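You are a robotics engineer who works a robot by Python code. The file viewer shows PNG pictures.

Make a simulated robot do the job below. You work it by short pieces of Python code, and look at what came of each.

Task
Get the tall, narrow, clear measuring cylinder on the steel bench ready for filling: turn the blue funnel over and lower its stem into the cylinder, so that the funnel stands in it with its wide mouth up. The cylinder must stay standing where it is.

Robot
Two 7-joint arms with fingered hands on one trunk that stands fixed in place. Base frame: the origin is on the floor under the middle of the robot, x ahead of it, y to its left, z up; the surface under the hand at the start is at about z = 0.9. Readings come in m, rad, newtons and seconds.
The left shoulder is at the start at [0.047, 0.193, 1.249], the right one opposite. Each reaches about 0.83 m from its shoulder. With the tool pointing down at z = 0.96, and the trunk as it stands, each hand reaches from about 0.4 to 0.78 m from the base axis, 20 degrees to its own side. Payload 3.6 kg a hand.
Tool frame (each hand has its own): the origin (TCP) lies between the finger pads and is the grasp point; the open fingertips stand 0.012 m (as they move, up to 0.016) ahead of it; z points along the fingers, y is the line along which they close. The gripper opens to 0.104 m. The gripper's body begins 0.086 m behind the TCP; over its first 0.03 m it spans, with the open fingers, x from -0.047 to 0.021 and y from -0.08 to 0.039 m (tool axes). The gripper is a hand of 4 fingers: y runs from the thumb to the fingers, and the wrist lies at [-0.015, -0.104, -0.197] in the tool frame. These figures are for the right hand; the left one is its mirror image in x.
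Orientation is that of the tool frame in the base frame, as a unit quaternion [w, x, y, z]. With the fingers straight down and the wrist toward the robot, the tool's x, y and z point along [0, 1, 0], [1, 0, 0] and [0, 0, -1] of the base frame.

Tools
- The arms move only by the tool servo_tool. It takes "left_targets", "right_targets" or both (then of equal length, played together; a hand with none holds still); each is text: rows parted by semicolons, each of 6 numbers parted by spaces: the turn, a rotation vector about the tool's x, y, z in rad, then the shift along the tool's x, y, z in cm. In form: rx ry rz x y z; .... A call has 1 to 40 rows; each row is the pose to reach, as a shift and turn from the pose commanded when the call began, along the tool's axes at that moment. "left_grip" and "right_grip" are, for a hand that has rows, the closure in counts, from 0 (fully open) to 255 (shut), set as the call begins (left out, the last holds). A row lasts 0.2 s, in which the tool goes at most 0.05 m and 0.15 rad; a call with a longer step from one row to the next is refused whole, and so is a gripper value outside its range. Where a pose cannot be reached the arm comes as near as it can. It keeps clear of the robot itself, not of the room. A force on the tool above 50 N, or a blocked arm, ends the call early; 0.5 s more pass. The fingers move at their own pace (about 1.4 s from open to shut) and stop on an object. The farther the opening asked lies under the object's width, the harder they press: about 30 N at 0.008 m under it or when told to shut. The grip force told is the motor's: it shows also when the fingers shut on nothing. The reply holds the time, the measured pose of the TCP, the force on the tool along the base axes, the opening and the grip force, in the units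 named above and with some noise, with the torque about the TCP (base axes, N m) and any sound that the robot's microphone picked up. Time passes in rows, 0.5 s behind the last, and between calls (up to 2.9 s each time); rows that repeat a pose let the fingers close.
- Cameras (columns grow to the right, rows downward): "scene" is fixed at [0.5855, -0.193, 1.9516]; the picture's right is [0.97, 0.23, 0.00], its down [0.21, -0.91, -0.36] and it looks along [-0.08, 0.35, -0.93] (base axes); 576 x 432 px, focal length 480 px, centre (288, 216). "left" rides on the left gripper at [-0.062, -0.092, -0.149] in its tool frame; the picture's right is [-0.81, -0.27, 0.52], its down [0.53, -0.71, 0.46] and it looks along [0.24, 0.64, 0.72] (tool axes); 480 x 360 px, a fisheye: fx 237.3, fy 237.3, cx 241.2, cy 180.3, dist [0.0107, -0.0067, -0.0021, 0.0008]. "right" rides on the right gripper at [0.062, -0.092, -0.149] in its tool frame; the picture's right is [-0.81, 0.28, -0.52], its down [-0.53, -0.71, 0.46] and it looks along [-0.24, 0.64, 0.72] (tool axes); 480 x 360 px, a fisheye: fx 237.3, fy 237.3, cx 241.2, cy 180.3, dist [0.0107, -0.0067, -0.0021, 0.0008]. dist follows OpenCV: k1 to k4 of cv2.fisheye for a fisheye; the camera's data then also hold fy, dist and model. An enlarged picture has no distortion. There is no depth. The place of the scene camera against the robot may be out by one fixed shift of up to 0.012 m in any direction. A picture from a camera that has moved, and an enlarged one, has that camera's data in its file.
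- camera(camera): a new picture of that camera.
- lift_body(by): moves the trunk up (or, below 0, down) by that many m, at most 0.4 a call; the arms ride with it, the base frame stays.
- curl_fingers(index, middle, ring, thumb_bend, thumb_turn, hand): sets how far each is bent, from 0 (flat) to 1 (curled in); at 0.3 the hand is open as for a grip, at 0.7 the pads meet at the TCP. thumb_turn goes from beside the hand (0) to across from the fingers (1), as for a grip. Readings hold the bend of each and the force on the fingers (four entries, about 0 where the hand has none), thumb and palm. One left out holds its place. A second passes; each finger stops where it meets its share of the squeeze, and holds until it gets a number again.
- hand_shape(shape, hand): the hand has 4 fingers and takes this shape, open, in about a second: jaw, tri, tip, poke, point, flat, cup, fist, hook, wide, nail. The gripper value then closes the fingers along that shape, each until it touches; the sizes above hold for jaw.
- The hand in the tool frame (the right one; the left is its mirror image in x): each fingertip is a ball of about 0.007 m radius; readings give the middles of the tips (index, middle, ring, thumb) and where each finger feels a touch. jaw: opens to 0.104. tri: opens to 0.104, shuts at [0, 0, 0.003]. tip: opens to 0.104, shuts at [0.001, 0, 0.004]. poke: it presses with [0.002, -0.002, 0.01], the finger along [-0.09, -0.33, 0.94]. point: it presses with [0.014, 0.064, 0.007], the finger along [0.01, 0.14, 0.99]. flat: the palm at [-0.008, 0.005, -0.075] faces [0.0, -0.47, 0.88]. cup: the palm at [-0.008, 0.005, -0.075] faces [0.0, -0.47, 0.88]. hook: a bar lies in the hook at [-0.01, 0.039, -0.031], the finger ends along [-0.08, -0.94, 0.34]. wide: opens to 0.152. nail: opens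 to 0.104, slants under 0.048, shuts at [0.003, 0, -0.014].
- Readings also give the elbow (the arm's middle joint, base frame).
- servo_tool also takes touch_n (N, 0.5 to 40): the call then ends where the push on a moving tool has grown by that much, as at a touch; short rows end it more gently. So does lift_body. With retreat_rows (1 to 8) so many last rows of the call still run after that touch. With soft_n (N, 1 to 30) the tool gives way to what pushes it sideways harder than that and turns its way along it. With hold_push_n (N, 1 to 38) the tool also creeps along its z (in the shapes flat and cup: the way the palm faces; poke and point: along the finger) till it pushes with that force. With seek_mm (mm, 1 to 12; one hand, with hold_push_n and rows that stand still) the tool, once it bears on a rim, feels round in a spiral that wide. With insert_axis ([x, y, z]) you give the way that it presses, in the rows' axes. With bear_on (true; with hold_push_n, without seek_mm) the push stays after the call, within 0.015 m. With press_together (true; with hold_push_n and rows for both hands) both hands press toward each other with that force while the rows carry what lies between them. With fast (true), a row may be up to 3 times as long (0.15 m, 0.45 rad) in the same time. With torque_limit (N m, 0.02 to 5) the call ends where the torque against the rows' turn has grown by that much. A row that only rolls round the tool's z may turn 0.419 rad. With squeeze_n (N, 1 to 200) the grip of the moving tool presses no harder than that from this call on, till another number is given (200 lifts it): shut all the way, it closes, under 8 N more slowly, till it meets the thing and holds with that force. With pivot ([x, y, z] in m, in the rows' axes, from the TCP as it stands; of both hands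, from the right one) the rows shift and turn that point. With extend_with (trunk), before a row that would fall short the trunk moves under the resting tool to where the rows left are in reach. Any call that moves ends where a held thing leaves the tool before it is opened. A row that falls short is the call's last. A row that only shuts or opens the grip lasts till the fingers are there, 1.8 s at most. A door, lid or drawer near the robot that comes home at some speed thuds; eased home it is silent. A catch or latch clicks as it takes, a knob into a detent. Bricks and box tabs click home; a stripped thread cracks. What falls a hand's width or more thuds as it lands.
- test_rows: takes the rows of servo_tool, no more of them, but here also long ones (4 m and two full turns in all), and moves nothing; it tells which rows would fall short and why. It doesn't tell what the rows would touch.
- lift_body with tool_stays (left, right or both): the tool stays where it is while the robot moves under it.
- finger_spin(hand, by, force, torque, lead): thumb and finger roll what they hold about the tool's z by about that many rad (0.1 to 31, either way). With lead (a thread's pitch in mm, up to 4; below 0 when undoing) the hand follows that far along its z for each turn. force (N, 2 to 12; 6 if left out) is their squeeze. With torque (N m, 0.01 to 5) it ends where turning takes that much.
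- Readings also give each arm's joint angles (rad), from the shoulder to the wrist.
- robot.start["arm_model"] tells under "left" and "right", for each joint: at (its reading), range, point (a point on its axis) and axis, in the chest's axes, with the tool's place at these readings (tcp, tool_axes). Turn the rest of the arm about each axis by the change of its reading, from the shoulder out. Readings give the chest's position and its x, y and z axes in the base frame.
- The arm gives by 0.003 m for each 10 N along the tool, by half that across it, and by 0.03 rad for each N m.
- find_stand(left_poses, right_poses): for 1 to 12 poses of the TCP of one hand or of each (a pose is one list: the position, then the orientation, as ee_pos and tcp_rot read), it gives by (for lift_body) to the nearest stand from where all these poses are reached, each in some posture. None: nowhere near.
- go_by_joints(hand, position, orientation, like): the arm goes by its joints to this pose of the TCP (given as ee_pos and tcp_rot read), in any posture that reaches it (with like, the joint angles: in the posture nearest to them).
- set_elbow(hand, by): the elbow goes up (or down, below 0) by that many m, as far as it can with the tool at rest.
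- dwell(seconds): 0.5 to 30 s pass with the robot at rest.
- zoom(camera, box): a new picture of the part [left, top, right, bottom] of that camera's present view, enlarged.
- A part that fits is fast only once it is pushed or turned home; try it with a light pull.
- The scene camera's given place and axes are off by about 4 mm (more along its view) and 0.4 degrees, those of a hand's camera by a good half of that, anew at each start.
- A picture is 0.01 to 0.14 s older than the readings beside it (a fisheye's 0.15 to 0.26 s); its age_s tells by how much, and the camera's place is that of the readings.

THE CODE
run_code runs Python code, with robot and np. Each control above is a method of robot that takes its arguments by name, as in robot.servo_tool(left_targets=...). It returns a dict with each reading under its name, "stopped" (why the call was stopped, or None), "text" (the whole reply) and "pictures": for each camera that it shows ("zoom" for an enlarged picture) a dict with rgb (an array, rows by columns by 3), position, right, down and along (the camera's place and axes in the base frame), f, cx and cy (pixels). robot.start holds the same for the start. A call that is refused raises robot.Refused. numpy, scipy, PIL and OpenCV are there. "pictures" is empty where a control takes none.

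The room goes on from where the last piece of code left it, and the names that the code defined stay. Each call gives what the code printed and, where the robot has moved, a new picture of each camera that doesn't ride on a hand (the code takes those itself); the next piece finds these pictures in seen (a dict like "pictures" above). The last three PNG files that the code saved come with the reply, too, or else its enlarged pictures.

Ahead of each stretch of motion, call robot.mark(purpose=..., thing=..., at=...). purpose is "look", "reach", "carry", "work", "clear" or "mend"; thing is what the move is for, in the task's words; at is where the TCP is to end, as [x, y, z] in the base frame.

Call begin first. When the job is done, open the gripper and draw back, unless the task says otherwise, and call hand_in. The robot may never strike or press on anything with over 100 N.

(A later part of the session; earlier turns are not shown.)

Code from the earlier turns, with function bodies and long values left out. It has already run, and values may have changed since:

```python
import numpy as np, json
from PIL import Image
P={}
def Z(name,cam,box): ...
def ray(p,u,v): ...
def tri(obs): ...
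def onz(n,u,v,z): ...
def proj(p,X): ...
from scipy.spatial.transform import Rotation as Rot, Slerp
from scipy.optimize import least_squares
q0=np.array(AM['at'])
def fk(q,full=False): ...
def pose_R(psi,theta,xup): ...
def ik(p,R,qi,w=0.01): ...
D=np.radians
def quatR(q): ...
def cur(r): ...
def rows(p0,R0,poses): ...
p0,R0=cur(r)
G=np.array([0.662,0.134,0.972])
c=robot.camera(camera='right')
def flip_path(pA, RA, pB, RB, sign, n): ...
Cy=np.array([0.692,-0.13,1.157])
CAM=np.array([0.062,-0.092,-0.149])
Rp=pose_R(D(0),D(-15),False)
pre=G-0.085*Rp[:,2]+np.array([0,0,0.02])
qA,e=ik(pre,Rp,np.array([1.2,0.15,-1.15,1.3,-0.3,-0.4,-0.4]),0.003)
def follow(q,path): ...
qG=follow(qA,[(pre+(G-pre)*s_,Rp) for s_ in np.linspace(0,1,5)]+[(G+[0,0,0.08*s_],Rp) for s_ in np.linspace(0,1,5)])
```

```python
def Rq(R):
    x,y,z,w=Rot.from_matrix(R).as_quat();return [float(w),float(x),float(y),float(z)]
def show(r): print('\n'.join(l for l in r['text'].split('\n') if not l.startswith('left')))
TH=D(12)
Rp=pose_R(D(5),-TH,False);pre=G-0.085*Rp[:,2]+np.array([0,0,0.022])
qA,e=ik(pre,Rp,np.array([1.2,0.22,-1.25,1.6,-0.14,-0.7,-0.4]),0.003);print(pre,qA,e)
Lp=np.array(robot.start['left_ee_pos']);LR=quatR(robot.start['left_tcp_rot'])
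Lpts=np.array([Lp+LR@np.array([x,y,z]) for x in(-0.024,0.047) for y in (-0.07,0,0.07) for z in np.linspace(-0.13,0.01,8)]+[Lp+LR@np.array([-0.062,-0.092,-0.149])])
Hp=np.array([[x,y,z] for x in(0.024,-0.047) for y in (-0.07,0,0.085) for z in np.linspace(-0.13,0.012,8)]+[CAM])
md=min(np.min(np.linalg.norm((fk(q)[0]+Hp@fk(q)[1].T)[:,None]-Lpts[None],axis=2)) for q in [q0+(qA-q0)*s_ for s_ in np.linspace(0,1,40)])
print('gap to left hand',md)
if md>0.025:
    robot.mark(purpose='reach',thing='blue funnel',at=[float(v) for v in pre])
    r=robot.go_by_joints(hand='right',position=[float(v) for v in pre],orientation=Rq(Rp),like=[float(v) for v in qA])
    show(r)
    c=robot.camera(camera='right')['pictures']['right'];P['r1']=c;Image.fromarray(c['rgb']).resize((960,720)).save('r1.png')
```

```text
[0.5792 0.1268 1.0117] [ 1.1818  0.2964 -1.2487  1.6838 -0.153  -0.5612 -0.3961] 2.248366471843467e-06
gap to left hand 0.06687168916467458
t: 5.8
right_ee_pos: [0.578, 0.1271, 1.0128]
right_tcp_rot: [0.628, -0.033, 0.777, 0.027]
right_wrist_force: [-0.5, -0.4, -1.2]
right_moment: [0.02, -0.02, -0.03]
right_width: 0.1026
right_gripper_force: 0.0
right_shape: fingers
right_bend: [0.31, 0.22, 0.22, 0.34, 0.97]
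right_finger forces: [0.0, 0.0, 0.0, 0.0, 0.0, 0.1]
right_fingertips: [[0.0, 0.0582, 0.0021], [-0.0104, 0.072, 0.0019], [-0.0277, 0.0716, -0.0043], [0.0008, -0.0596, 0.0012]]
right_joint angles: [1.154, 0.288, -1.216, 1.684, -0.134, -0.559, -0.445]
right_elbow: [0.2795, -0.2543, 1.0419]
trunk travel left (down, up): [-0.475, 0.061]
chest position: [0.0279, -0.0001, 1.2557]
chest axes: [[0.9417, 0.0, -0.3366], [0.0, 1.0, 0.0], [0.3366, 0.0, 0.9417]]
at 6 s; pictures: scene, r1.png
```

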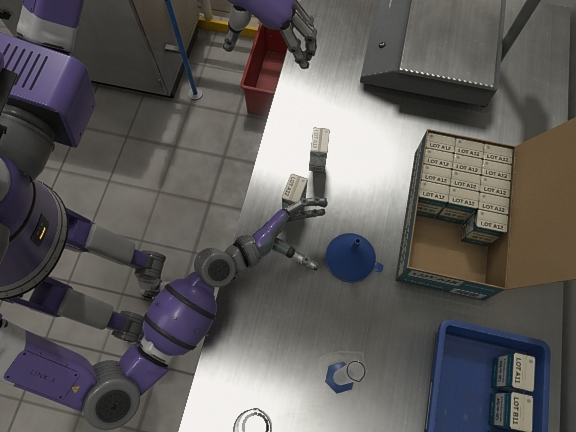

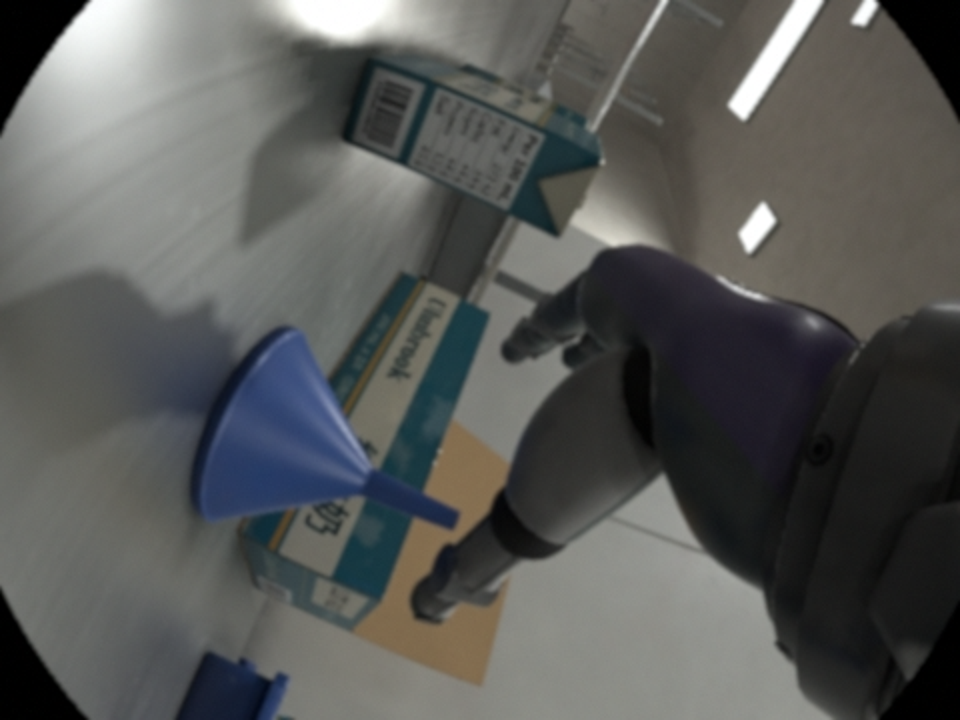

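```python
Z('r1F','right',[88,150,238,290]); Z('r1S','right',[170,215,240,285]); Z('s1H','scene',[230,170,390,290])
```

```text
r1F (480, 480, 3) {'position': array([0.4282, 0.0222, 0.9827]), 'right': array([-0.3581,  0.2425,  0.9017]), 'down': array([ 0.6166, -0.6637,  0.4234]), 'along': array([0.7011, 0.7076, 0.0882]), 'f': 593.6, 'cx': 487.9, 'cy': 109.3, 'age_s': 0.188}
r1S (480, 480, 3) {'position': array([0.4282, 0.0222, 0.9827]), 'right': array([-0.3581,  0.2425,  0.9017]), 'down': array([ 0.6166, -0.6637,  0.4234]), 'along': array([0.7011, 0.7076, 0.0882]), 'f': 1412.9, 'cx': 477.1, 'cy': -208.1, 'age_s': 0.188}
s1H (432, 576, 3) {'position': array([ 0.5855, -0.193 ,  1.9516]), 'right': array([0.9739, 0.2271, 0.    ]), 'down': array([ 0.2122, -0.9101, -0.3559]), 'along': array([-0.0808,  0.3466, -0.9345]), 'f': 1729.2, 'cx': 208.8, 'cy': 165.6, 'age_s': 0.098}
at 6 s; pictures: r1F.png, r1S.png, s1H.png
```

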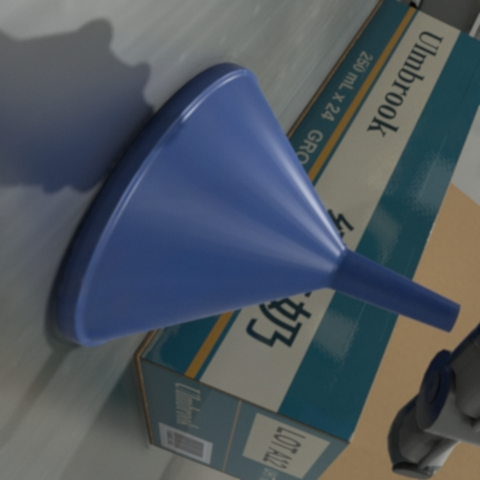

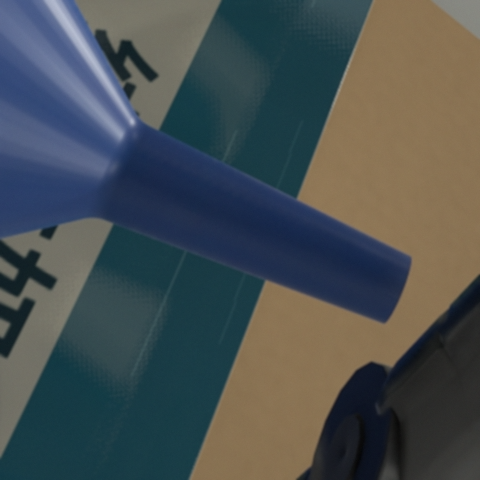

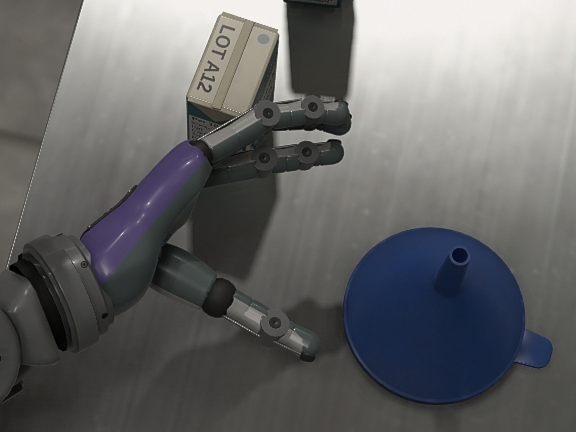

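```python
Z('lT','left',[398,58,422,82]); Z('lB','left',[394,122,424,152]); Z('lS','left',[328,158,352,182])
```

```text
lT (480, 480, 3) {'position': array([0.3561, 0.2127, 1.52  ]), 'right': array([-0.2736, -0.8103, -0.5182]), 'down': array([-0.7132,  0.5324, -0.4559]), 'along': array([ 0.6454,  0.2448, -0.7236]), 'f': 1790.6, 'cx': -1473.5, 'cy': 1361.9, 'age_s': 0.193}
lB (480, 480, 3) {'position': array([0.3561, 0.2127, 1.52  ]), 'right': array([-0.2736, -0.8103, -0.5182]), 'down': array([-0.7132,  0.5324, -0.4559]), 'along': array([ 0.6454,  0.2448, -0.7236]), 'f': 1790.6, 'cx': -1321.2, 'cy': 647.8, 'age_s': 0.193}
lS (480, 480, 3) {'position': array([0.3561, 0.2127, 1.52  ]), 'right': array([-0.2736, -0.8103, -0.5182]), 'down': array([-0.7132,  0.5324, -0.4559]), 'along': array([ 0.6454,  0.2448, -0.7236]), 'f': 1790.6, 'cx': -554.2, 'cy': 324.1, 'age_s': 0.193}
at 6 s; pictures: lT.png, lB.png, lS.png
```

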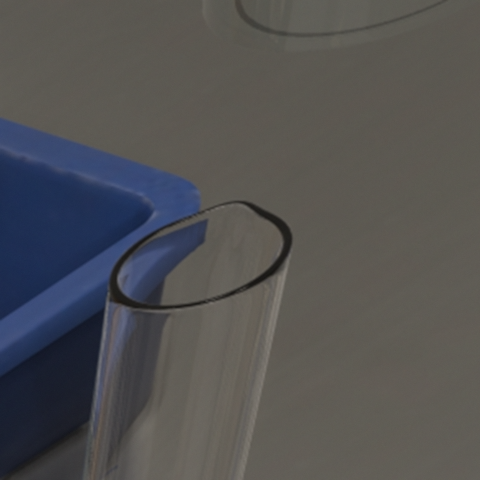

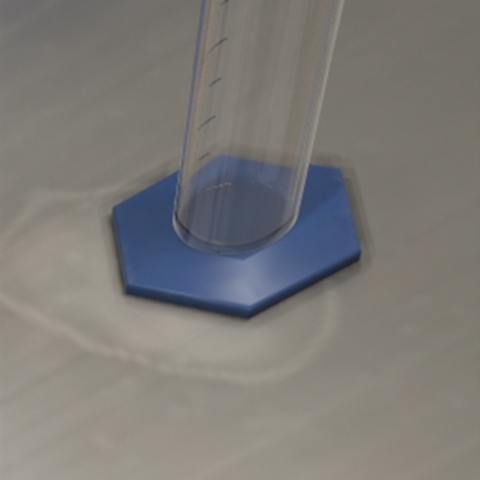

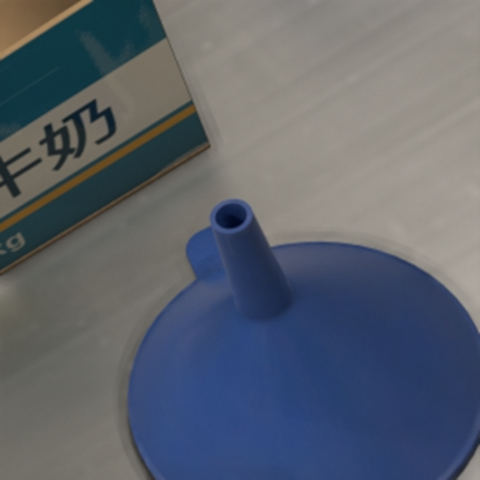

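```python
import cv2
from scipy.spatial import ConvexHull
def blue_edge(name,seed,step=4,thr=None):
    im=P[name]['rgb'].astype(float);im=cv2.GaussianBlur(im,(0,0),0.8)
    sc=(im[...,2]-np.maximum(im[...,1],im[...,0]))/(im.sum(2)+20)
    m=(sc>(thr or 0.075)).astype(np.uint8)
    m=cv2.morphologyEx(m,cv2.MORPH_OPEN,np.ones((3,3)))
    n,lab=cv2.connectedComponents(m);m=(lab==lab[seed[1],seed[0]]).astype(np.uint8)
    cs,_=cv2.findContours(m,cv2.RETR_EXTERNAL,cv2.CHAIN_APPROX_NONE);c=max(cs,key=len)[:,0,:].astype(float)+0.5
    H,W=m.shape;c=c[(c[:,0]>2)&(c[:,0]<W-2)&(c[:,1]>2)&(c[:,1]<H-2)]
    return c[::step]
def circ(c,a,r,n=72):
    a=a/np.linalg.norm(a);u=np.cross(a,[0.3,0.9,0.1]);u/=np.linalg.norm(u);v=np.cross(a,u);t=np.linspace(0,2*np.pi,n,endpoint=False)
    return c+r*(np.outer(np.cos(t),u)+np.outer(np.sin(t),v))
def hull_sd(pts2,E):
    h=ConvexHull(pts2).equations;return (E@h[:,:2].T+h[:,2]).max(1)
def funnel_parts(root,a,g):
    R_,hl,hc,ls,r1,r2=g  # a: root->tip
    A=np.vstack([circ(root-a*(hc+hl),a,R_),circ(root-a*hc,a,R_),circ(root,a,r1)]);B=np.vstack([circ(root,a,r1),circ(root+a*ls,a,r2)])
    return A,B
def funnel_sd(p,root,a,g,E):
    A,B=funnel_parts(root,a,g);return np.minimum(hull_sd(proj(p,A),E),hull_sd(proj(p,B),E))
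def corr(p,d):
    M=np.stack([p['right'],p['down'],p['along']],1);q=dict(p)
    q['position']=np.array(p['position'])+M@d[:3];M2=M@Rot.from_rotvec(d[3:]).as_matrix()
    q['right'],q['down'],q['along']=M2.T;return q
E={'sF':blue_edge('sF',(220,250)),'lF':blue_edge('lF',(200,280)),'rF':blue_edge('rF',(250,280)),'r1F':blue_edge('r1F',(200,230),thr=0.06)}
PO=[('sF','tip',302.5,139.5),('lS','tip',231.5,216),('rF','tip',283,165.5),('r1S','tip',398.5,290.5),('r1S','root',119.5,169.5),
    ('sC','top',322.5,206),('lT','top',200,256),('rC','top',332.5,146.5),('sC','base',232,244.5),('lB','base',235,229),('rC','base',152,340)]
up=np.array([0,0,1.])
def unpack(x):
    return dict(s=x[0:6],l=x[6:12],r=x[12:18]),x[18:21],x[21:27],x[27:31]
def resid(x):
    cd,root,g,cy=unpack(x);out=[]
    X=dict(tip=root+up*g[3],root=root,top=np.array([cy[0],cy[1],cy[2]]),base=np.array([cy[0],cy[1],cy[3]]))
    for n,k,u,v in PO:
        p=corr(P[n],cd[n[0]]);out.append((proj(p,X[k])-[u,v])/max(1.0,p['f']*0.0006))
    for n,e in E.items():
        p=corr(P[n],cd[n[0]]);d=funnel_sd(p,root,up,g,e)/1.5
        out.append(0.3*d/np.sqrt(1+(d/1.0)**2))
    out+= [cd['s'][:3]/0.008,cd['s'][3:]/D(0.3),cd['l'][:3]/0.002,cd['l'][3:]/D(0.2),cd['r'][:3]/0.002,cd['r'][3:]/D(0.2)]
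    return np.concatenate(out)
x0=np.r_[np.zeros(18),0.663,0.134,0.966,0.057,0.008,0.063,0.05,0.009,0.006,0.692,-0.13,1.142,0.897]
sol=least_squares(resid,x0,x_scale=0.001);cd,root,g,cy=unpack(sol.x)
sd=np.sqrt(np.diag(np.linalg.inv(sol.jac.T@sol.jac)))
print(cd,'\nroot',root,sd[18:21],'\ng',g,'\ncyl',cy,sd[27:31],'table',root[2]-g[1]-g[2]);print(resid(sol.x)[:22])
def overlay(n,p,root,a,g,e=None,extra=()):
    im=P[n]['rgb'].copy()
    for part in funnel_parts(root,a,g):
        q=proj(p,part);h=q[ConvexHull(q).vertices];cv2.polylines(im,[np.round((h-0.5)*16).astype(np.int32)],True,(255,255,0),1,cv2.LINE_AA,4)
    if e is not None:
        for u,v in e: im[int(v),int(u)]=(255,0,0)
    for X in extra: cv2.polylines(im,[np.round((proj(p,X)-0.5)*16).astype(np.int32)],True,(0,255,0),1,cv2.LINE_AA,4)
    return im
ims=[overlay(n,corr(P[n],cd[n[0]]),root,up,g,E[n])[:432,:480] for n in E]
Image.fromarray(np.vstack([np.hstack(ims[:2]),np.hstack(ims[2:])])).save('ov.png')
```

```text
{'s': array([ 0.0026, -0.0018, -0.0045,  0.0018,  0.0005, -0.0008]), 'l': array([ 0.0024,  0.0013, -0.0021,  0.001 , -0.0009,  0.001 ]), 'r': array([-0.0024, -0.0011,  0.0006, -0.0002, -0.0026,  0.0004])} 
root [0.6581 0.1348 0.9731] [0.0011 0.0013 0.0012] 
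g [0.0569 0.0058 0.0665 0.0522 0.0079 0.0052] 
cyl [ 0.6847 -0.125   1.1498  0.9049] [0.0016 0.0012 0.0015 0.0021] table 0.9007850957256263
[ 0.2339 -0.1112 -0.3278  0.0807  0.3995 -0.4751 -0.0913 -0.1744 -0.0431  0.0406 -0.0437  0.0772  0.6119  0.1331 -0.4977 -0.5775  0.1063  0.0734
 -0.916  -0.436   0.1252  0.9639]
at 6 s; pictures: ov.png
```

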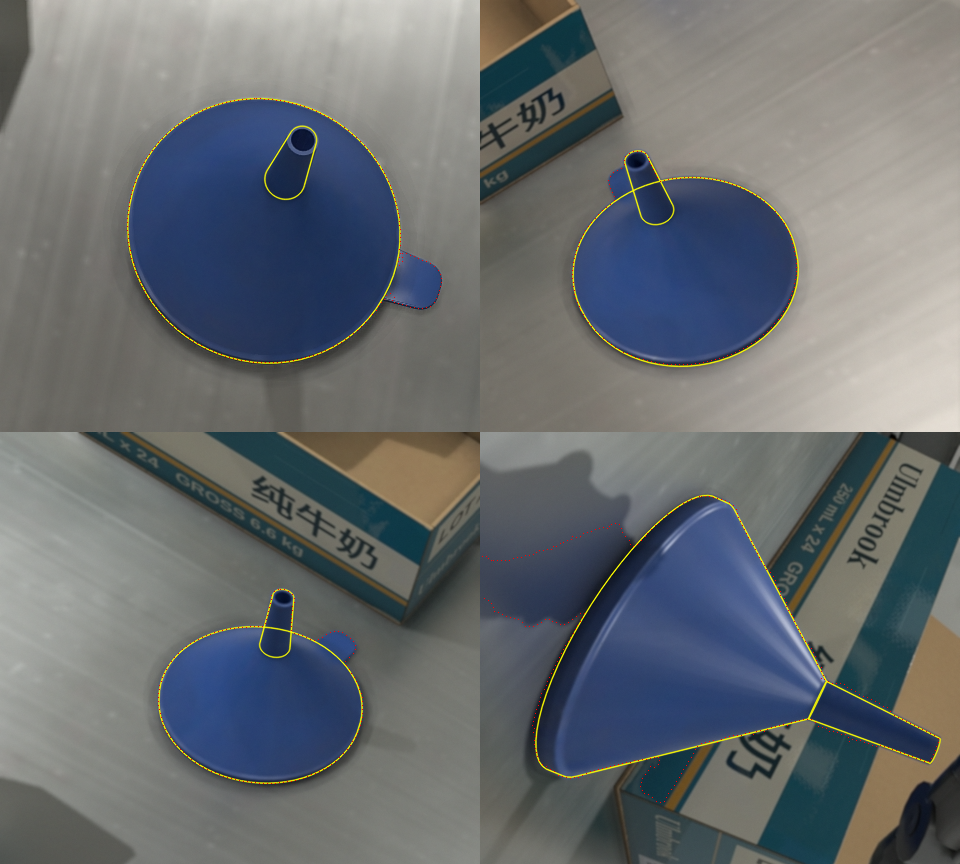

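```python
p1,R1=pre.copy(),Rp.copy()
pinch=root+[0,0,0.008]
G=pinch-Rp@np.array([0.0005,0,0.002]);print(G)
top=np.array([cy[0],cy[1],cy[2]])
def rollz(psiA,thA,psiB,thB,s_,sign=-1):
    return pose_R(psiA+(psiB-psiA)*s_,thA+(thB-thA)*s_,False)@Rot.from_rotvec([0,0,sign*np.pi*s_]).as_matrix()
for psi2 in [30,40,50,60]:
  for sign in [-1,1]:
    A_=G+[0,0,0.08];B_=top+[0,0,0.085]
    path=[(G,Rp),(A_,Rp)]+[(A_+(B_-A_)*s_,rollz(D(5),-TH,D(psi2),TH,s_,sign)) for s_ in np.linspace(0,1,13)[1:]]
    RB=path[-1][1];path+=[(top+[0,0,0.012],RB),(top+[0,0,0.012]-0.1*RB[:,2],RB)]
    t=robot.test_rows(right_targets=rows(p1,R1,path))
    print(psi2,sign,t['text'].split('\n')[0][:200])
print(t.keys())
```

```text
[0.6563 0.1346 0.982 ]
30 -1 every row is in reach
30 1 every row is in reach
40 -1 every row is in reach
40 1 every row is in reach
50 -1 every row is in reach
50 1 every row is in reach
60 -1 every row is in reach
60 1 every row is in reach
dict_keys(['stopped', 'text', 'every row is in reach', 'right fingertips at the last pose, as now bent (base frame)', 'pictures'])
at 6 s; pictures: scene
```

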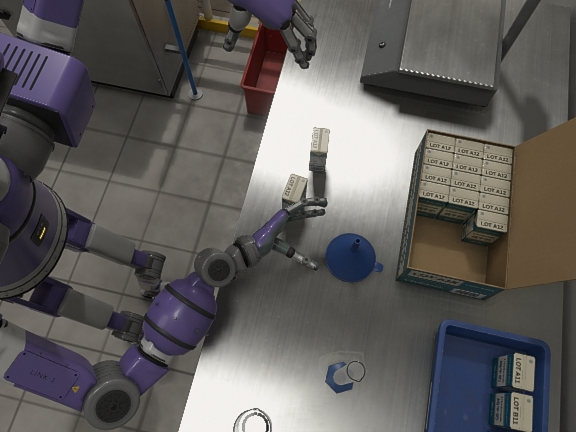

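```python
def ease(s_): return s_*s_*(3-2*s_)
pm,Rm=cur(r);pc=(pm+pre)/2
robot.mark(purpose='reach',thing='blue funnel',at=[float(v) for v in G])
path=[(pc+(G-pc)*ease(s_),Rp) for s_ in np.linspace(0,1,7)[1:]]
r=robot.servo_tool(right_targets=rows(pc,Rp,path));show(r)
print('err',cur(r)[0]-G,Rot.from_matrix(Rp.T@cur(r)[1]).as_rotvec())
Z('r2F','right',[100,120,290,310]); Z('s2H','scene',[290,195,400,295])
```

```text
t: 7.4
right_ee_pos: [0.6576, 0.1342, 0.9812]
right_tcp_rot: [0.629, -0.033, 0.777, 0.028]
right_wrist_force: [-0.1, 0.0, 0.0]
right_moment: [0.02, -0.01, -0.03]
right_width: 0.1026
right_gripper_force: 0.0
right_shape: fingers
right_bend: [0.31, 0.22, 0.22, 0.34, 0.97]
right_finger forces: [0.0, 0.1, 0.0, 0.0, 0.0, 0.0]
right_fingertips: [[0.0, 0.0582, 0.0021], [-0.0104, 0.072, 0.0019], [-0.0277, 0.0716, -0.0043], [0.0008, -0.0596, 0.0012]]
right_joint angles: [1.236, 0.147, -1.203, 1.241, -0.12, -0.272, -0.438]
right_elbow: [0.2972, -0.2083, 1.0611]
right joints allow a turn about the tool's z of: [0.873, -1.92]
trunk travel left (down, up): [-0.475, 0.061]
chest position: [0.0279, -0.0001, 1.2556]
chest axes: [[0.9416, 0.0, -0.3366], [0.0, 1.0, 0.0], [0.3366, 0.0, 0.9416]]
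err [ 0.0013 -0.0004 -0.0008] [0.0003 0.0002 0.0021]
r2F (480, 480, 3) {'position': array([0.507 , 0.0293, 0.9525]), 'right': array([-0.3587,  0.2438,  0.901 ]), 'down': array([ 0.6164, -0.663 ,  0.4249]), 'along': array([0.701 , 0.7077, 0.0876]), 'f': 480.5, 'cx': 368.1, 'cy': 141.8, 'age_s': 0.183}
s2H (432, 576, 3) {'position': array([ 0.5855, -0.193 ,  1.9516]), 'right': array([0.9739, 0.2271, 0.    ]), 'down': array([ 0.2122, -0.9101, -0.3559]), 'along': array([-0.0808,  0.3466, -0.9345]), 'f': 2075.0, 'cx': 41.8, 'cy': 90.7, 'age_s': 0.092}
at 7 s; pictures: scene, r2F.png, s2H.png
```

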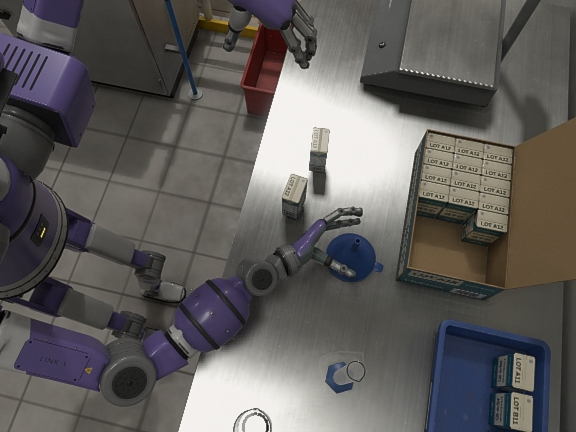

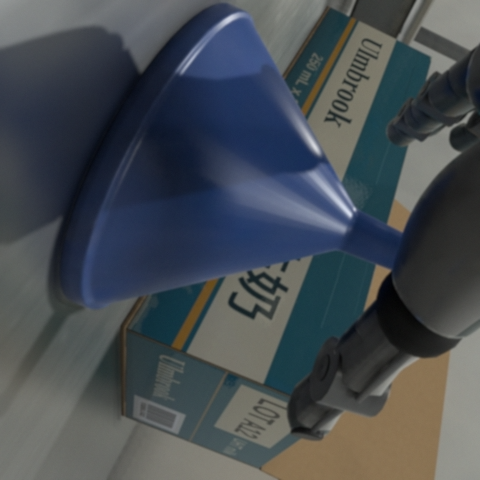

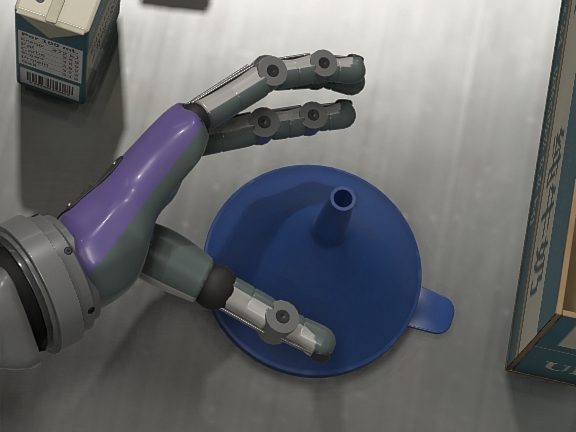

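```python
pm,Rm=cur(r)
tips=pm+np.array(r['right_fingertips'])@Rm.T
ims=[]
for n in ['r2F','s2H']:
    p=corr(P[n],cd[n[0]])
    ex=[circ(t_,t_-p['position'],0.007) for t_ in tips]+[np.array([tips[0],tips[3]])]
    ims.append(overlay(n,p,root,up,g,None,ex)[:432])
Image.fromarray(np.hstack(ims)).resize((1584,648),Image.LANCZOS).save('ov.png')
print('root in tool',Rm.T@(root-pm),'pinch',Rm.T@(pinch-pm))
```

```text
root in tool [0.0079 0.0005 0.0022] pinch [0.     0.0005 0.0006]
at 7 s; pictures: ov.png
```

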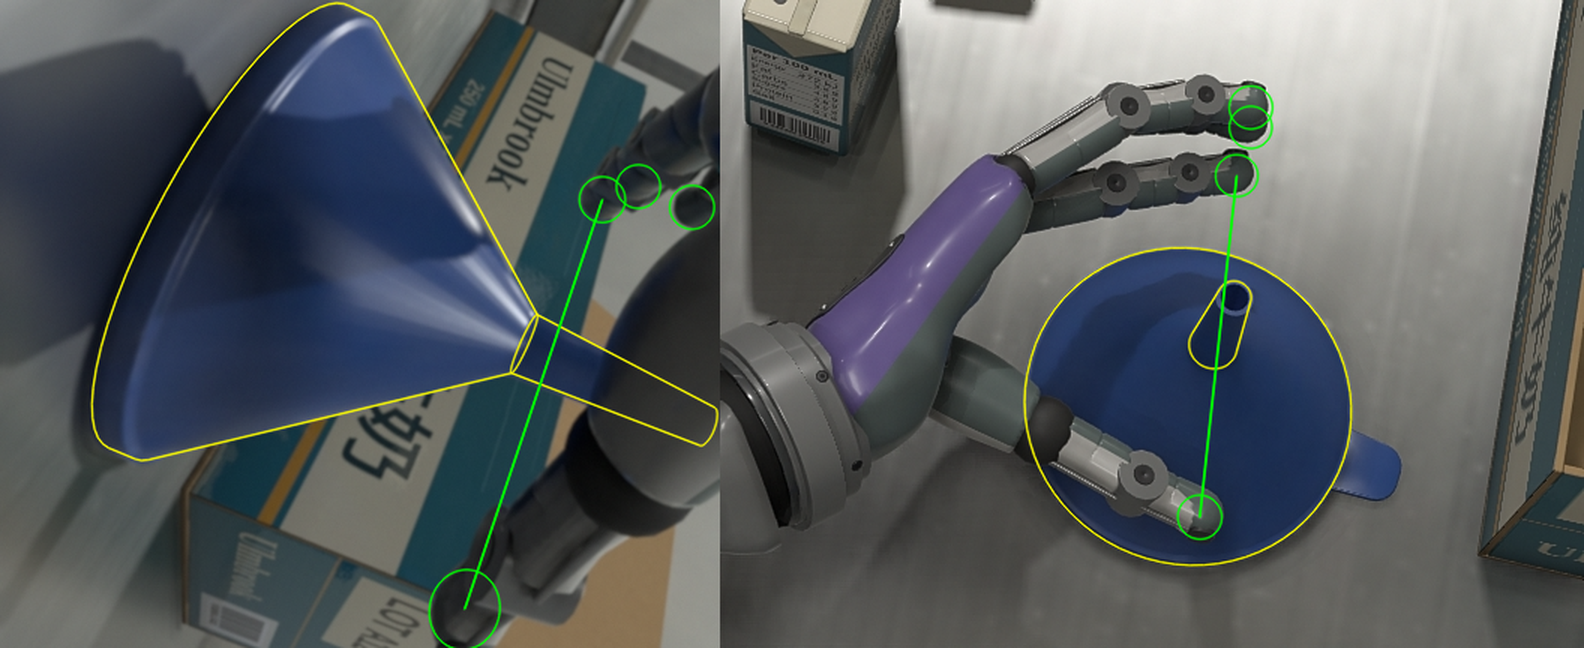

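```python
robot.mark(purpose='reach',thing='blue funnel',at=[float(v) for v in G])
r=robot.curl_fingers(index=0.7,thumb_bend=0.7,hand='right');show(r)
Z('r3F','right',[100,120,290,310]); Z('s3H','scene',[290,195,400,295])
```

```text
t: 8.7
right_ee_pos: [0.6574, 0.1339, 0.9814]
right_tcp_rot: [0.629, -0.033, 0.777, 0.028]
right_wrist_force: [-0.5, 0.0, 1.1]
right_mean force: [0.12, -0.19, 0.17]
right_moment: [0.01, 0.01, -0.01]
right_width: 0.0137
right_gripper_force: 3.6
right_shape: fingers
right_bend: [0.6, 0.22, 0.22, 0.69, 0.98]
right_finger forces: [3.7, 0.0, 0.0, 0.0, 3.4, 0.0]
right_fingertips: [[0.0069, 0.0164, 0.0067], [-0.0104, 0.072, 0.0019], [-0.0277, 0.0716, -0.0043], [0.006, -0.0131, 0.0046]]
right_touch: [[0.0086, 0.0118, 0.0037], -, -, [0.0079, -0.0073, 0.0039]]
right_joint angles: [1.236, 0.148, -1.203, 1.243, -0.12, -0.274, -0.438]
right_elbow: [0.2975, -0.2138, 1.0574]
trunk travel left (down, up): [-0.475, 0.061]
chest position: [0.0278, -0.0001, 1.2556]
chest axes: [[0.9417, 0.0, -0.3365], [0.0, 1.0, 0.0], [0.3365, 0.0, 0.9417]]
r3F (480, 480, 3) {'position': array([0.5068, 0.0291, 0.9527]), 'right': array([-0.3589,  0.2446,  0.9007]), 'down': array([ 0.6159, -0.6631,  0.4255]), 'along': array([0.7014, 0.7074, 0.0874]), 'f': 480.5, 'cx': 368.1, 'cy': 141.8, 'age_s': 0.169}
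s3H (432, 576, 3) {'position': array([ 0.5855, -0.193 ,  1.9516]), 'right': array([0.9739, 0.2271, 0.    ]), 'down': array([ 0.2122, -0.9101, -0.3559]), 'along': array([-0.0808,  0.3466, -0.9345]), 'f': 2075.0, 'cx': 41.8, 'cy': 90.7, 'age_s': 0.079}
at 9 s; pictures: scene, r3F.png, s3H.png
```

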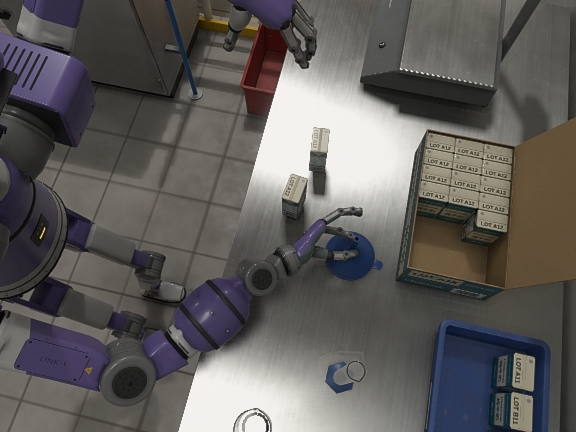

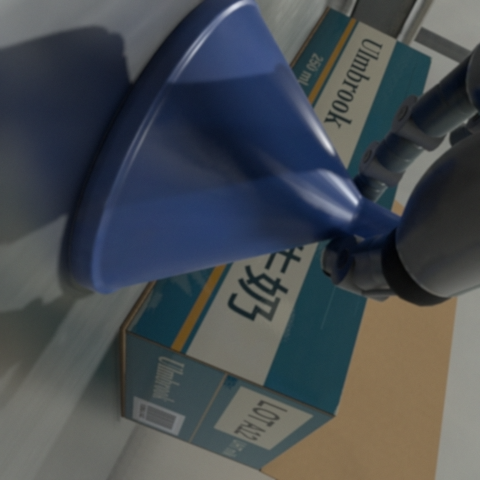

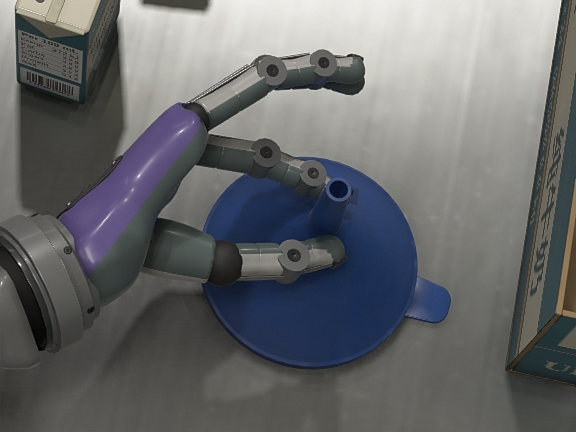

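```python
def fit_funnel(views,root0,a0,pts=()):
    a0=a0/np.linalg.norm(a0);u=np.cross(a0,[0.3,0.9,0.1]);u/=np.linalg.norm(u);v=np.cross(a0,u)
    def un(x):
        a=a0+u*x[3]+v*x[4];return root0+x[:3],a/np.linalg.norm(a)
    def f(x):
        ro,a=un(x);out=[]
        for n,e in views.items():
            d=funnel_sd(corr(P[n],cd[n[0]]),ro,a,g,e);out.append(d)
        for n,k,uu,vv in pts:
            X=dict(tip=ro+a*g[3],mouth=ro-a*(g[1]+g[2]),root=ro)[k];out.append(3*(proj(corr(P[n],cd[n[0]]),X)-[uu,vv]))
        return np.concatenate(out)
    x=np.zeros(5)
    for fs in (8,3,1): x=least_squares(f,x,loss='cauchy',f_scale=fs,x_scale=[.001]*3+[.01]*2).x
    return un(x)
V={'r3F':blue_edge('r3F',(200,200),thr=0.06),'s3H':blue_edge('s3H',(300,320))}
ro,a=fit_funnel(V,root,up,[('s3H','tip',339,189)])
pm,Rm=cur(r);print(ro,a,'in tool',Rm.T@(ro-pm),Rm.T@a,'lowest rim z',funnel_parts(ro,a,g)[0][:,2].min())
tips=pm+np.array(r['right_fingertips'])@Rm.T
for t_ in (tips[0],tips[3]):
    d=t_-ro;print('along',d@a,'radial',np.linalg.norm(d-a*(d@a)),Rm.T@(d-a*(d@a)))
ims=[overlay(n,corr(P[n],cd[n[0]]),ro,a,g,V[n],[circ(t_,t_-P[n]['position'],0.007) for t_ in tips])[:432] for n in V]
Image.fromarray(np.hstack(ims)).resize((1584,648),Image.LANCZOS).save('ov.png')
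Z('r3S','right',[205,190,275,260]);Z('l3S','left',[325,160,365,200])
```

```text
[0.6333 0.122  0.9664] [-0.3203 -0.2353  0.9176] in tool [ 0.0199 -0.0098 -0.0214] [-0.8273 -0.2049 -0.5231] lowest rim z 0.8774686966765951
along -0.009318263203300993 radial 0.039464044317690766 [-0.0207  0.0243  0.0232]
along -0.0014311597061904355 radial 0.029586383905270474 [-0.0151 -0.0036  0.0252]
r3S (480, 480, 3) {'position': array([0.5068, 0.0291, 0.9527]), 'right': array([-0.3589,  0.2446,  0.9007]), 'down': array([ 0.6159, -0.6631,  0.4255]), 'along': array([0.7014, 0.7074, 0.0874]), 'f': 1547.4, 'cx': 248.3, 'cy': -63.7, 'age_s': 0.169}
l3S (480, 480, 3) {'position': array([0.356 , 0.2128, 1.52  ]), 'right': array([-0.2736, -0.8104, -0.518 ]), 'down': array([-0.7133,  0.5323, -0.456 ]), 'along': array([ 0.6454,  0.2447, -0.7236]), 'f': 1790.6, 'cx': -604.6, 'cy': 242.3, 'age_s': 0.207}
at 9 s; pictures: ov.png, r3S.png, l3S.png
```

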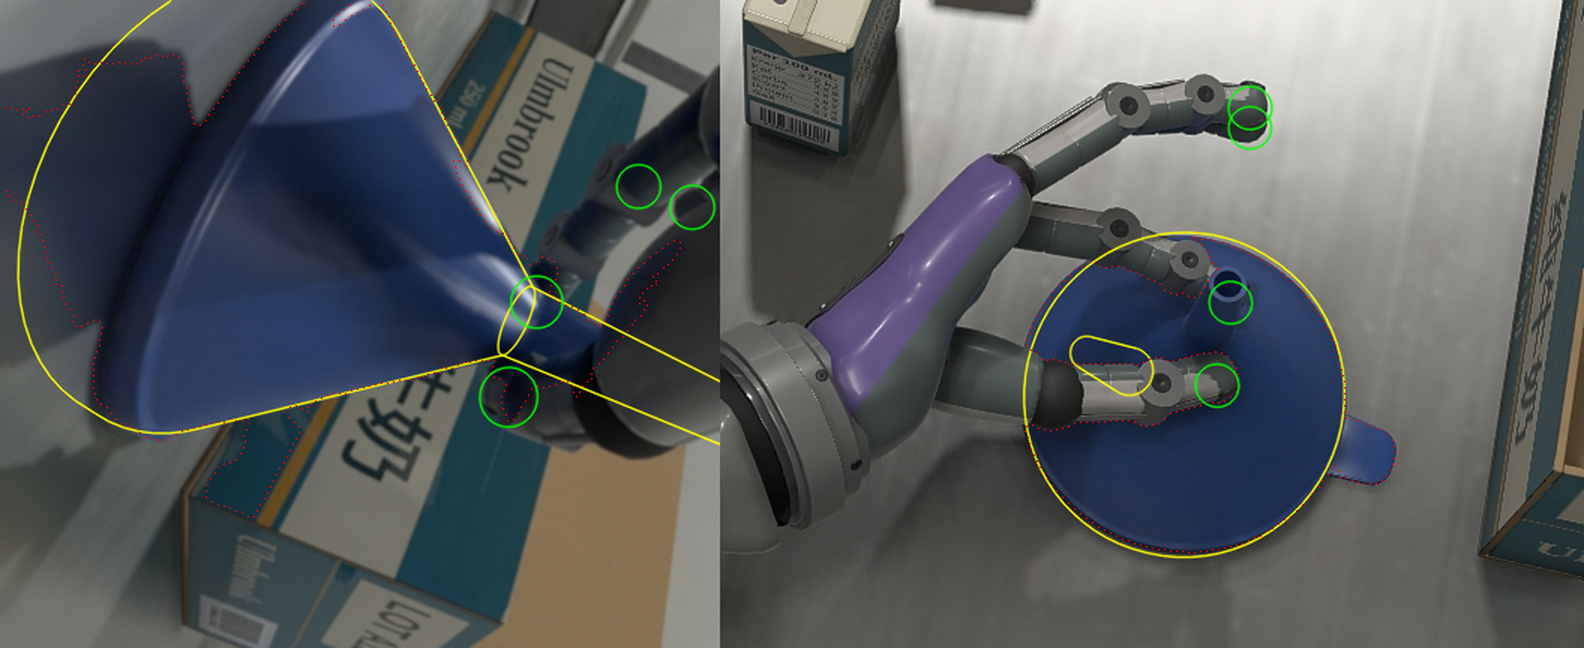

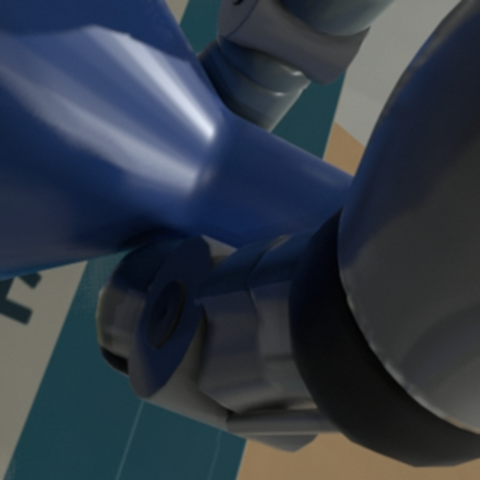

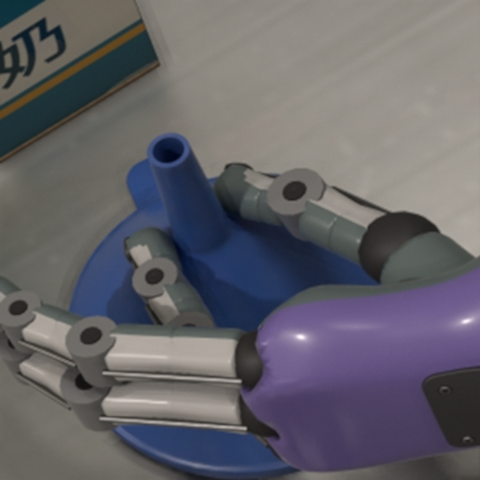

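```python
e=V['r3F'];e=e[(e[:,0]>100)&(e[:,0]<330)&(e[:,1]<295)&((e[:,0]>240)|(e[:,1]>230))]
d=funnel_sd(corr(P['r3F'],cd['r']),root+[-.002,.004,0],up,g,e);e=e[np.abs(d)<8]
e2=V['s3H'];d=funnel_sd(corr(P['s3H'],cd['s']),root+[-.002,.004,0],up,g,e2);e2=e2[np.abs(d)<5]
V2={'r3F':e,'s3H':e2}
ro,a=fit_funnel(V2,root+[-.002,.004,0],up,[('s3H','tip',339,189),('l3S','tip',170,151)])
print(ro,a,'in tool',Rm.T@(ro-pm),Rm.T@a,'lowest rim z',funnel_parts(ro,a,g)[0][:,2].min())
for t_ in (tips[0],tips[3]):
    d=t_-ro;print('along',d@a,'radial',np.linalg.norm(d-a*(d@a)),Rm.T@(d-a*(d@a)))
ims=[overlay(n,corr(P[n],cd[n[0]]),ro,a,g,None,[circ(t_,t_-P[n]['position'],0.007) for t_ in tips]) for n in ['r3F','r3S','l3S']]
Image.fromarray(np.hstack(ims)).save('ov.png')
```

```text
[0.6555 0.1395 0.9724] [-0.0026  0.0106  0.9999] in tool [0.0091 0.0057 0.0005] [-0.9777  0.0128 -0.2098] lowest rim z 0.8995220303901574
along 0.0009859670804326104 radial 0.012526628196588447 [-0.0012  0.0107  0.0064]
along 0.0019281283559460362 radial 0.019423426817127557 [-0.0012 -0.0188  0.0045]
at 9 s; pictures: ov.png
```

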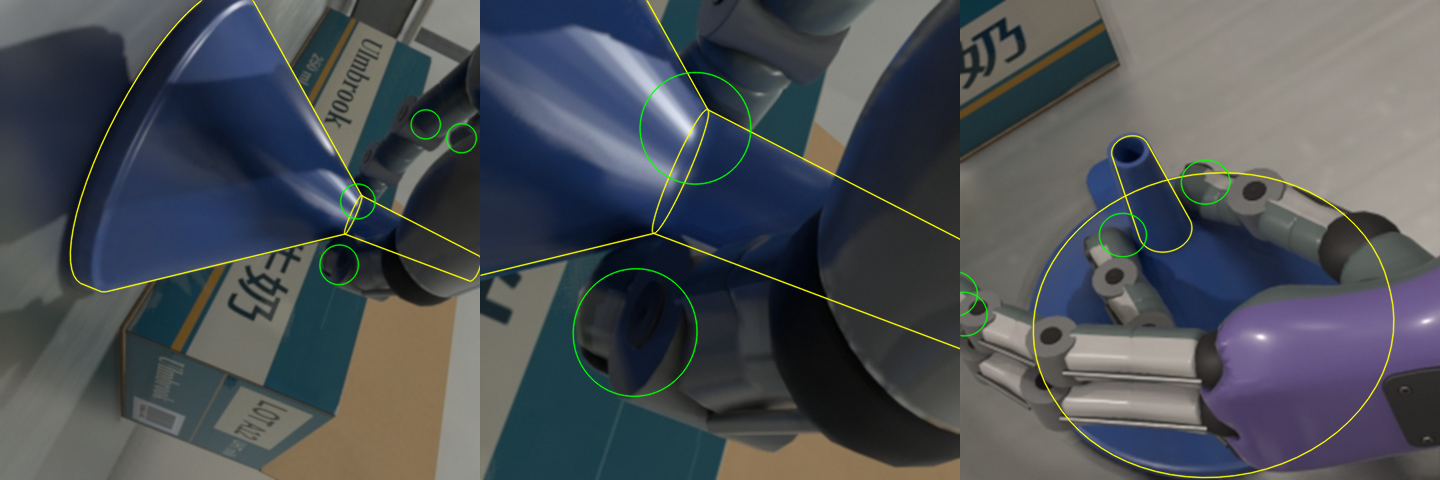

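```python
r=robot.dwell(seconds=0.5);show(r)
Z('r3S','right',[205,190,275,260]);Z('l3S','left',[332,168,354,190]);Z('s3S','scene',[325,228,375,266])
```

```text
t: 9.2
right_ee_pos: [0.6574, 0.134, 0.9813]
right_tcp_rot: [0.629, -0.033, 0.777, 0.028]
right_wrist_force: [0.4, 0.2, 1.1]
right_mean force: [0.2, 0.37, -0.03]
right_moment: [0.04, 0.03, 0.02]
right_width: 0.0112
right_gripper_force: 9.7
right_shape: fingers
right_bend: [0.62, 0.22, 0.22, 0.68, 1.0]
right_finger forces: [9.4, 0.0, 0.1, 0.0, 9.3, 0.0]
right_fingertips: [[0.0055, 0.0153, 0.0069], [-0.0104, 0.072, 0.0019], [-0.0277, 0.0716, -0.0043], [0.0036, -0.0104, 0.0026]]
right_touch: [[0.007, 0.0112, 0.0027], -, -, [0.0038, -0.0058, 0.0027]]
right_joint angles: [1.234, 0.147, -1.203, 1.243, -0.12, -0.274, -0.438]
right_elbow: [0.2989, -0.2097, 1.0622]
trunk travel left (down, up): [-0.475, 0.061]
chest position: [0.0278, -0.0001, 1.2556]
chest axes: [[0.9417, 0.0, -0.3366], [0.0, 1.0, 0.0], [0.3366, 0.0, 0.9417]]
r3S (480, 480, 3) {'position': array([0.5068, 0.0292, 0.9526]), 'right': array([-0.3586,  0.2438,  0.9011]), 'down': array([ 0.616 , -0.6635,  0.4247]), 'along': array([0.7014, 0.7073, 0.0878]), 'f': 1547.4, 'cx': 248.3, 'cy': -63.7, 'age_s': 0.181}
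l3S (480, 480, 3) {'position': array([0.356 , 0.2128, 1.52  ]), 'right': array([-0.2735, -0.8104, -0.518 ]), 'down': array([-0.7133,  0.5323, -0.456 ]), 'along': array([ 0.6454,  0.2448, -0.7236]), 'f': 1790.6, 'cx': -580.6, 'cy': 250.1, 'age_s': 0.219}
s3S (432, 576, 3) {'position': array([ 0.5855, -0.193 ,  1.9516]), 'right': array([0.9739, 0.2271, 0.    ]), 'down': array([ 0.2122, -0.9101, -0.3559]), 'along': array([-0.0808,  0.3466, -0.9345]), 'f': 5460.6, 'cx': -416.8, 'cy': -136.4, 'age_s': 0.09}
at 9 s; pictures: scene, r3S.png, l3S.png, s3S.png
```

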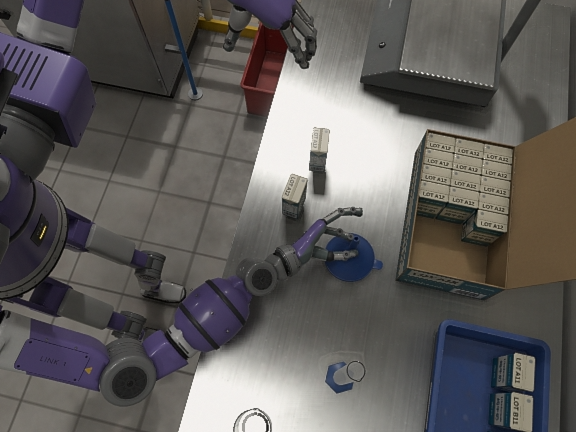

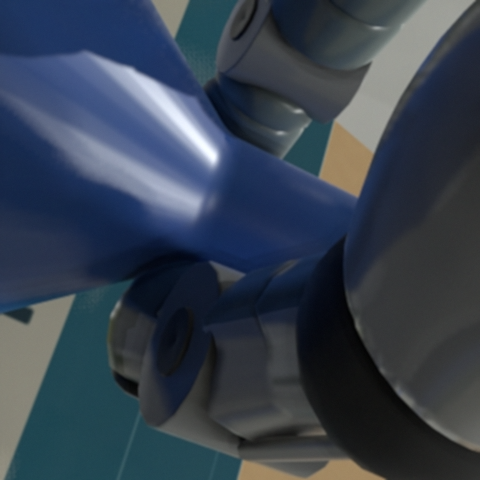

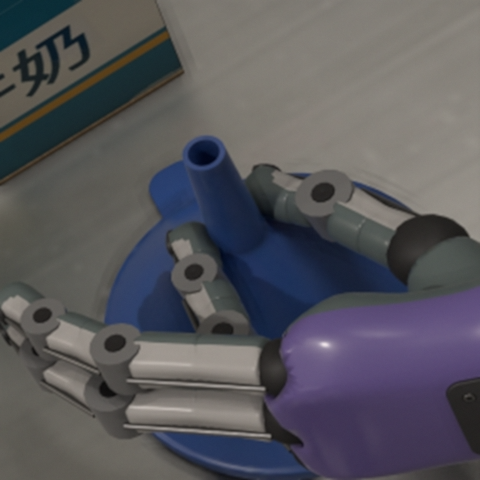

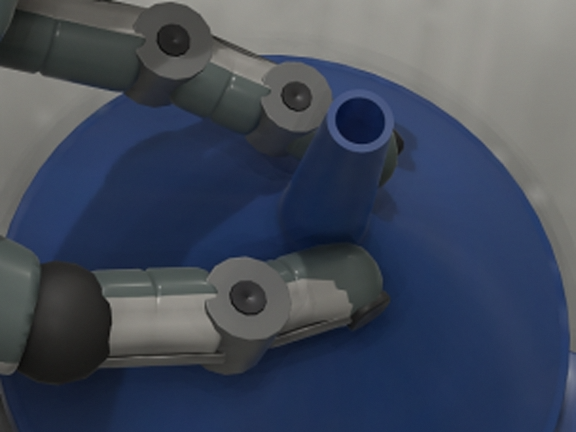

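```python
Z('r3F','right',[90,110,290,310])
e=blue_edge('r3F',(200,200),thr=0.06,step=2)
ro,a=fit_funnel({},ro,up,[('s3S','tip',360,120.5),('l3S','tip',203.5,152),('r3S','root',208,195)])
print(ro,a)
pm,Rm=cur(r);tips=pm+np.array(r['right_fingertips'])@Rm.T
print('in tool',Rm.T@(ro-pm),Rm.T@a,'lowest rim z',funnel_parts(ro,a,g)[0][:,2].min())
for t_ in (tips[0],tips[3],pm+Rm@[0.007,0.0112,0.0027],pm+Rm@[0.0038,-0.0058,0.0027]):
    d=t_-ro;print('along',d@a,'radial',np.linalg.norm(d-a*(d@a)),Rm.T@(d-a*(d@a)))
ims=[overlay(n,corr(P[n],cd[n[0]]),ro,a,g,None,[circ(t_,t_-P[n]['position'],0.007) for t_ in tips])[:432] for n in ['r3F','r3S','l3S','s3S']]
Image.fromarray(np.vstack([np.hstack([ims[0],ims[1]]),np.hstack([ims[2],ims[3][:,:480]])])).save('ov.png')
print(robot.test_rows(right_targets='0 0 0 0 0 0')['text'],tips)
```

```text
r3F (480, 480, 3) {'position': array([0.5068, 0.0292, 0.9526]), 'right': array([-0.3586,  0.2438,  0.9011]), 'down': array([ 0.616 , -0.6635,  0.4247]), 'along': array([0.7014, 0.7073, 0.0878]), 'f': 446.1, 'cx': 375.6, 'cy': 158.2, 'age_s': 0.181}
[0.6609 0.1408 0.975 ] [-0.1261 -0.0491  0.9908]
in tool [0.0053 0.0065 0.0053] [-0.9421 -0.036  -0.3333] lowest rim z 0.8957499297779731
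along -0.0010614542651197951 radial 0.008927586713306465 [-0.0008  0.0088  0.0012]
along 0.0030879641092508587 radial 0.016872072815638215 [ 0.0012 -0.0167 -0.0017]
along -0.0009271290343090194 radial 0.005611495612743643 [ 0.0009  0.0047 -0.0029]
along 0.0027004187632044176 radial 0.012323024370434279 [ 0.0011 -0.0122 -0.0017]
every row is in reach
right fingertips at the last pose, as now bent (base frame): [[0.66, 0.15, 0.975], [0.655, 0.207, 0.992], [0.653, 0.205, 1.01], [0.66, 0.124, 0.979]] [[0.6617 0.1497 0.9745]
 [0.6552 0.2061 0.9912]
 [0.6528 0.2054 1.0094]
 [0.6601 0.1238 0.9772]]
at 9 s; pictures: scene, r3F.png, ov.png
```

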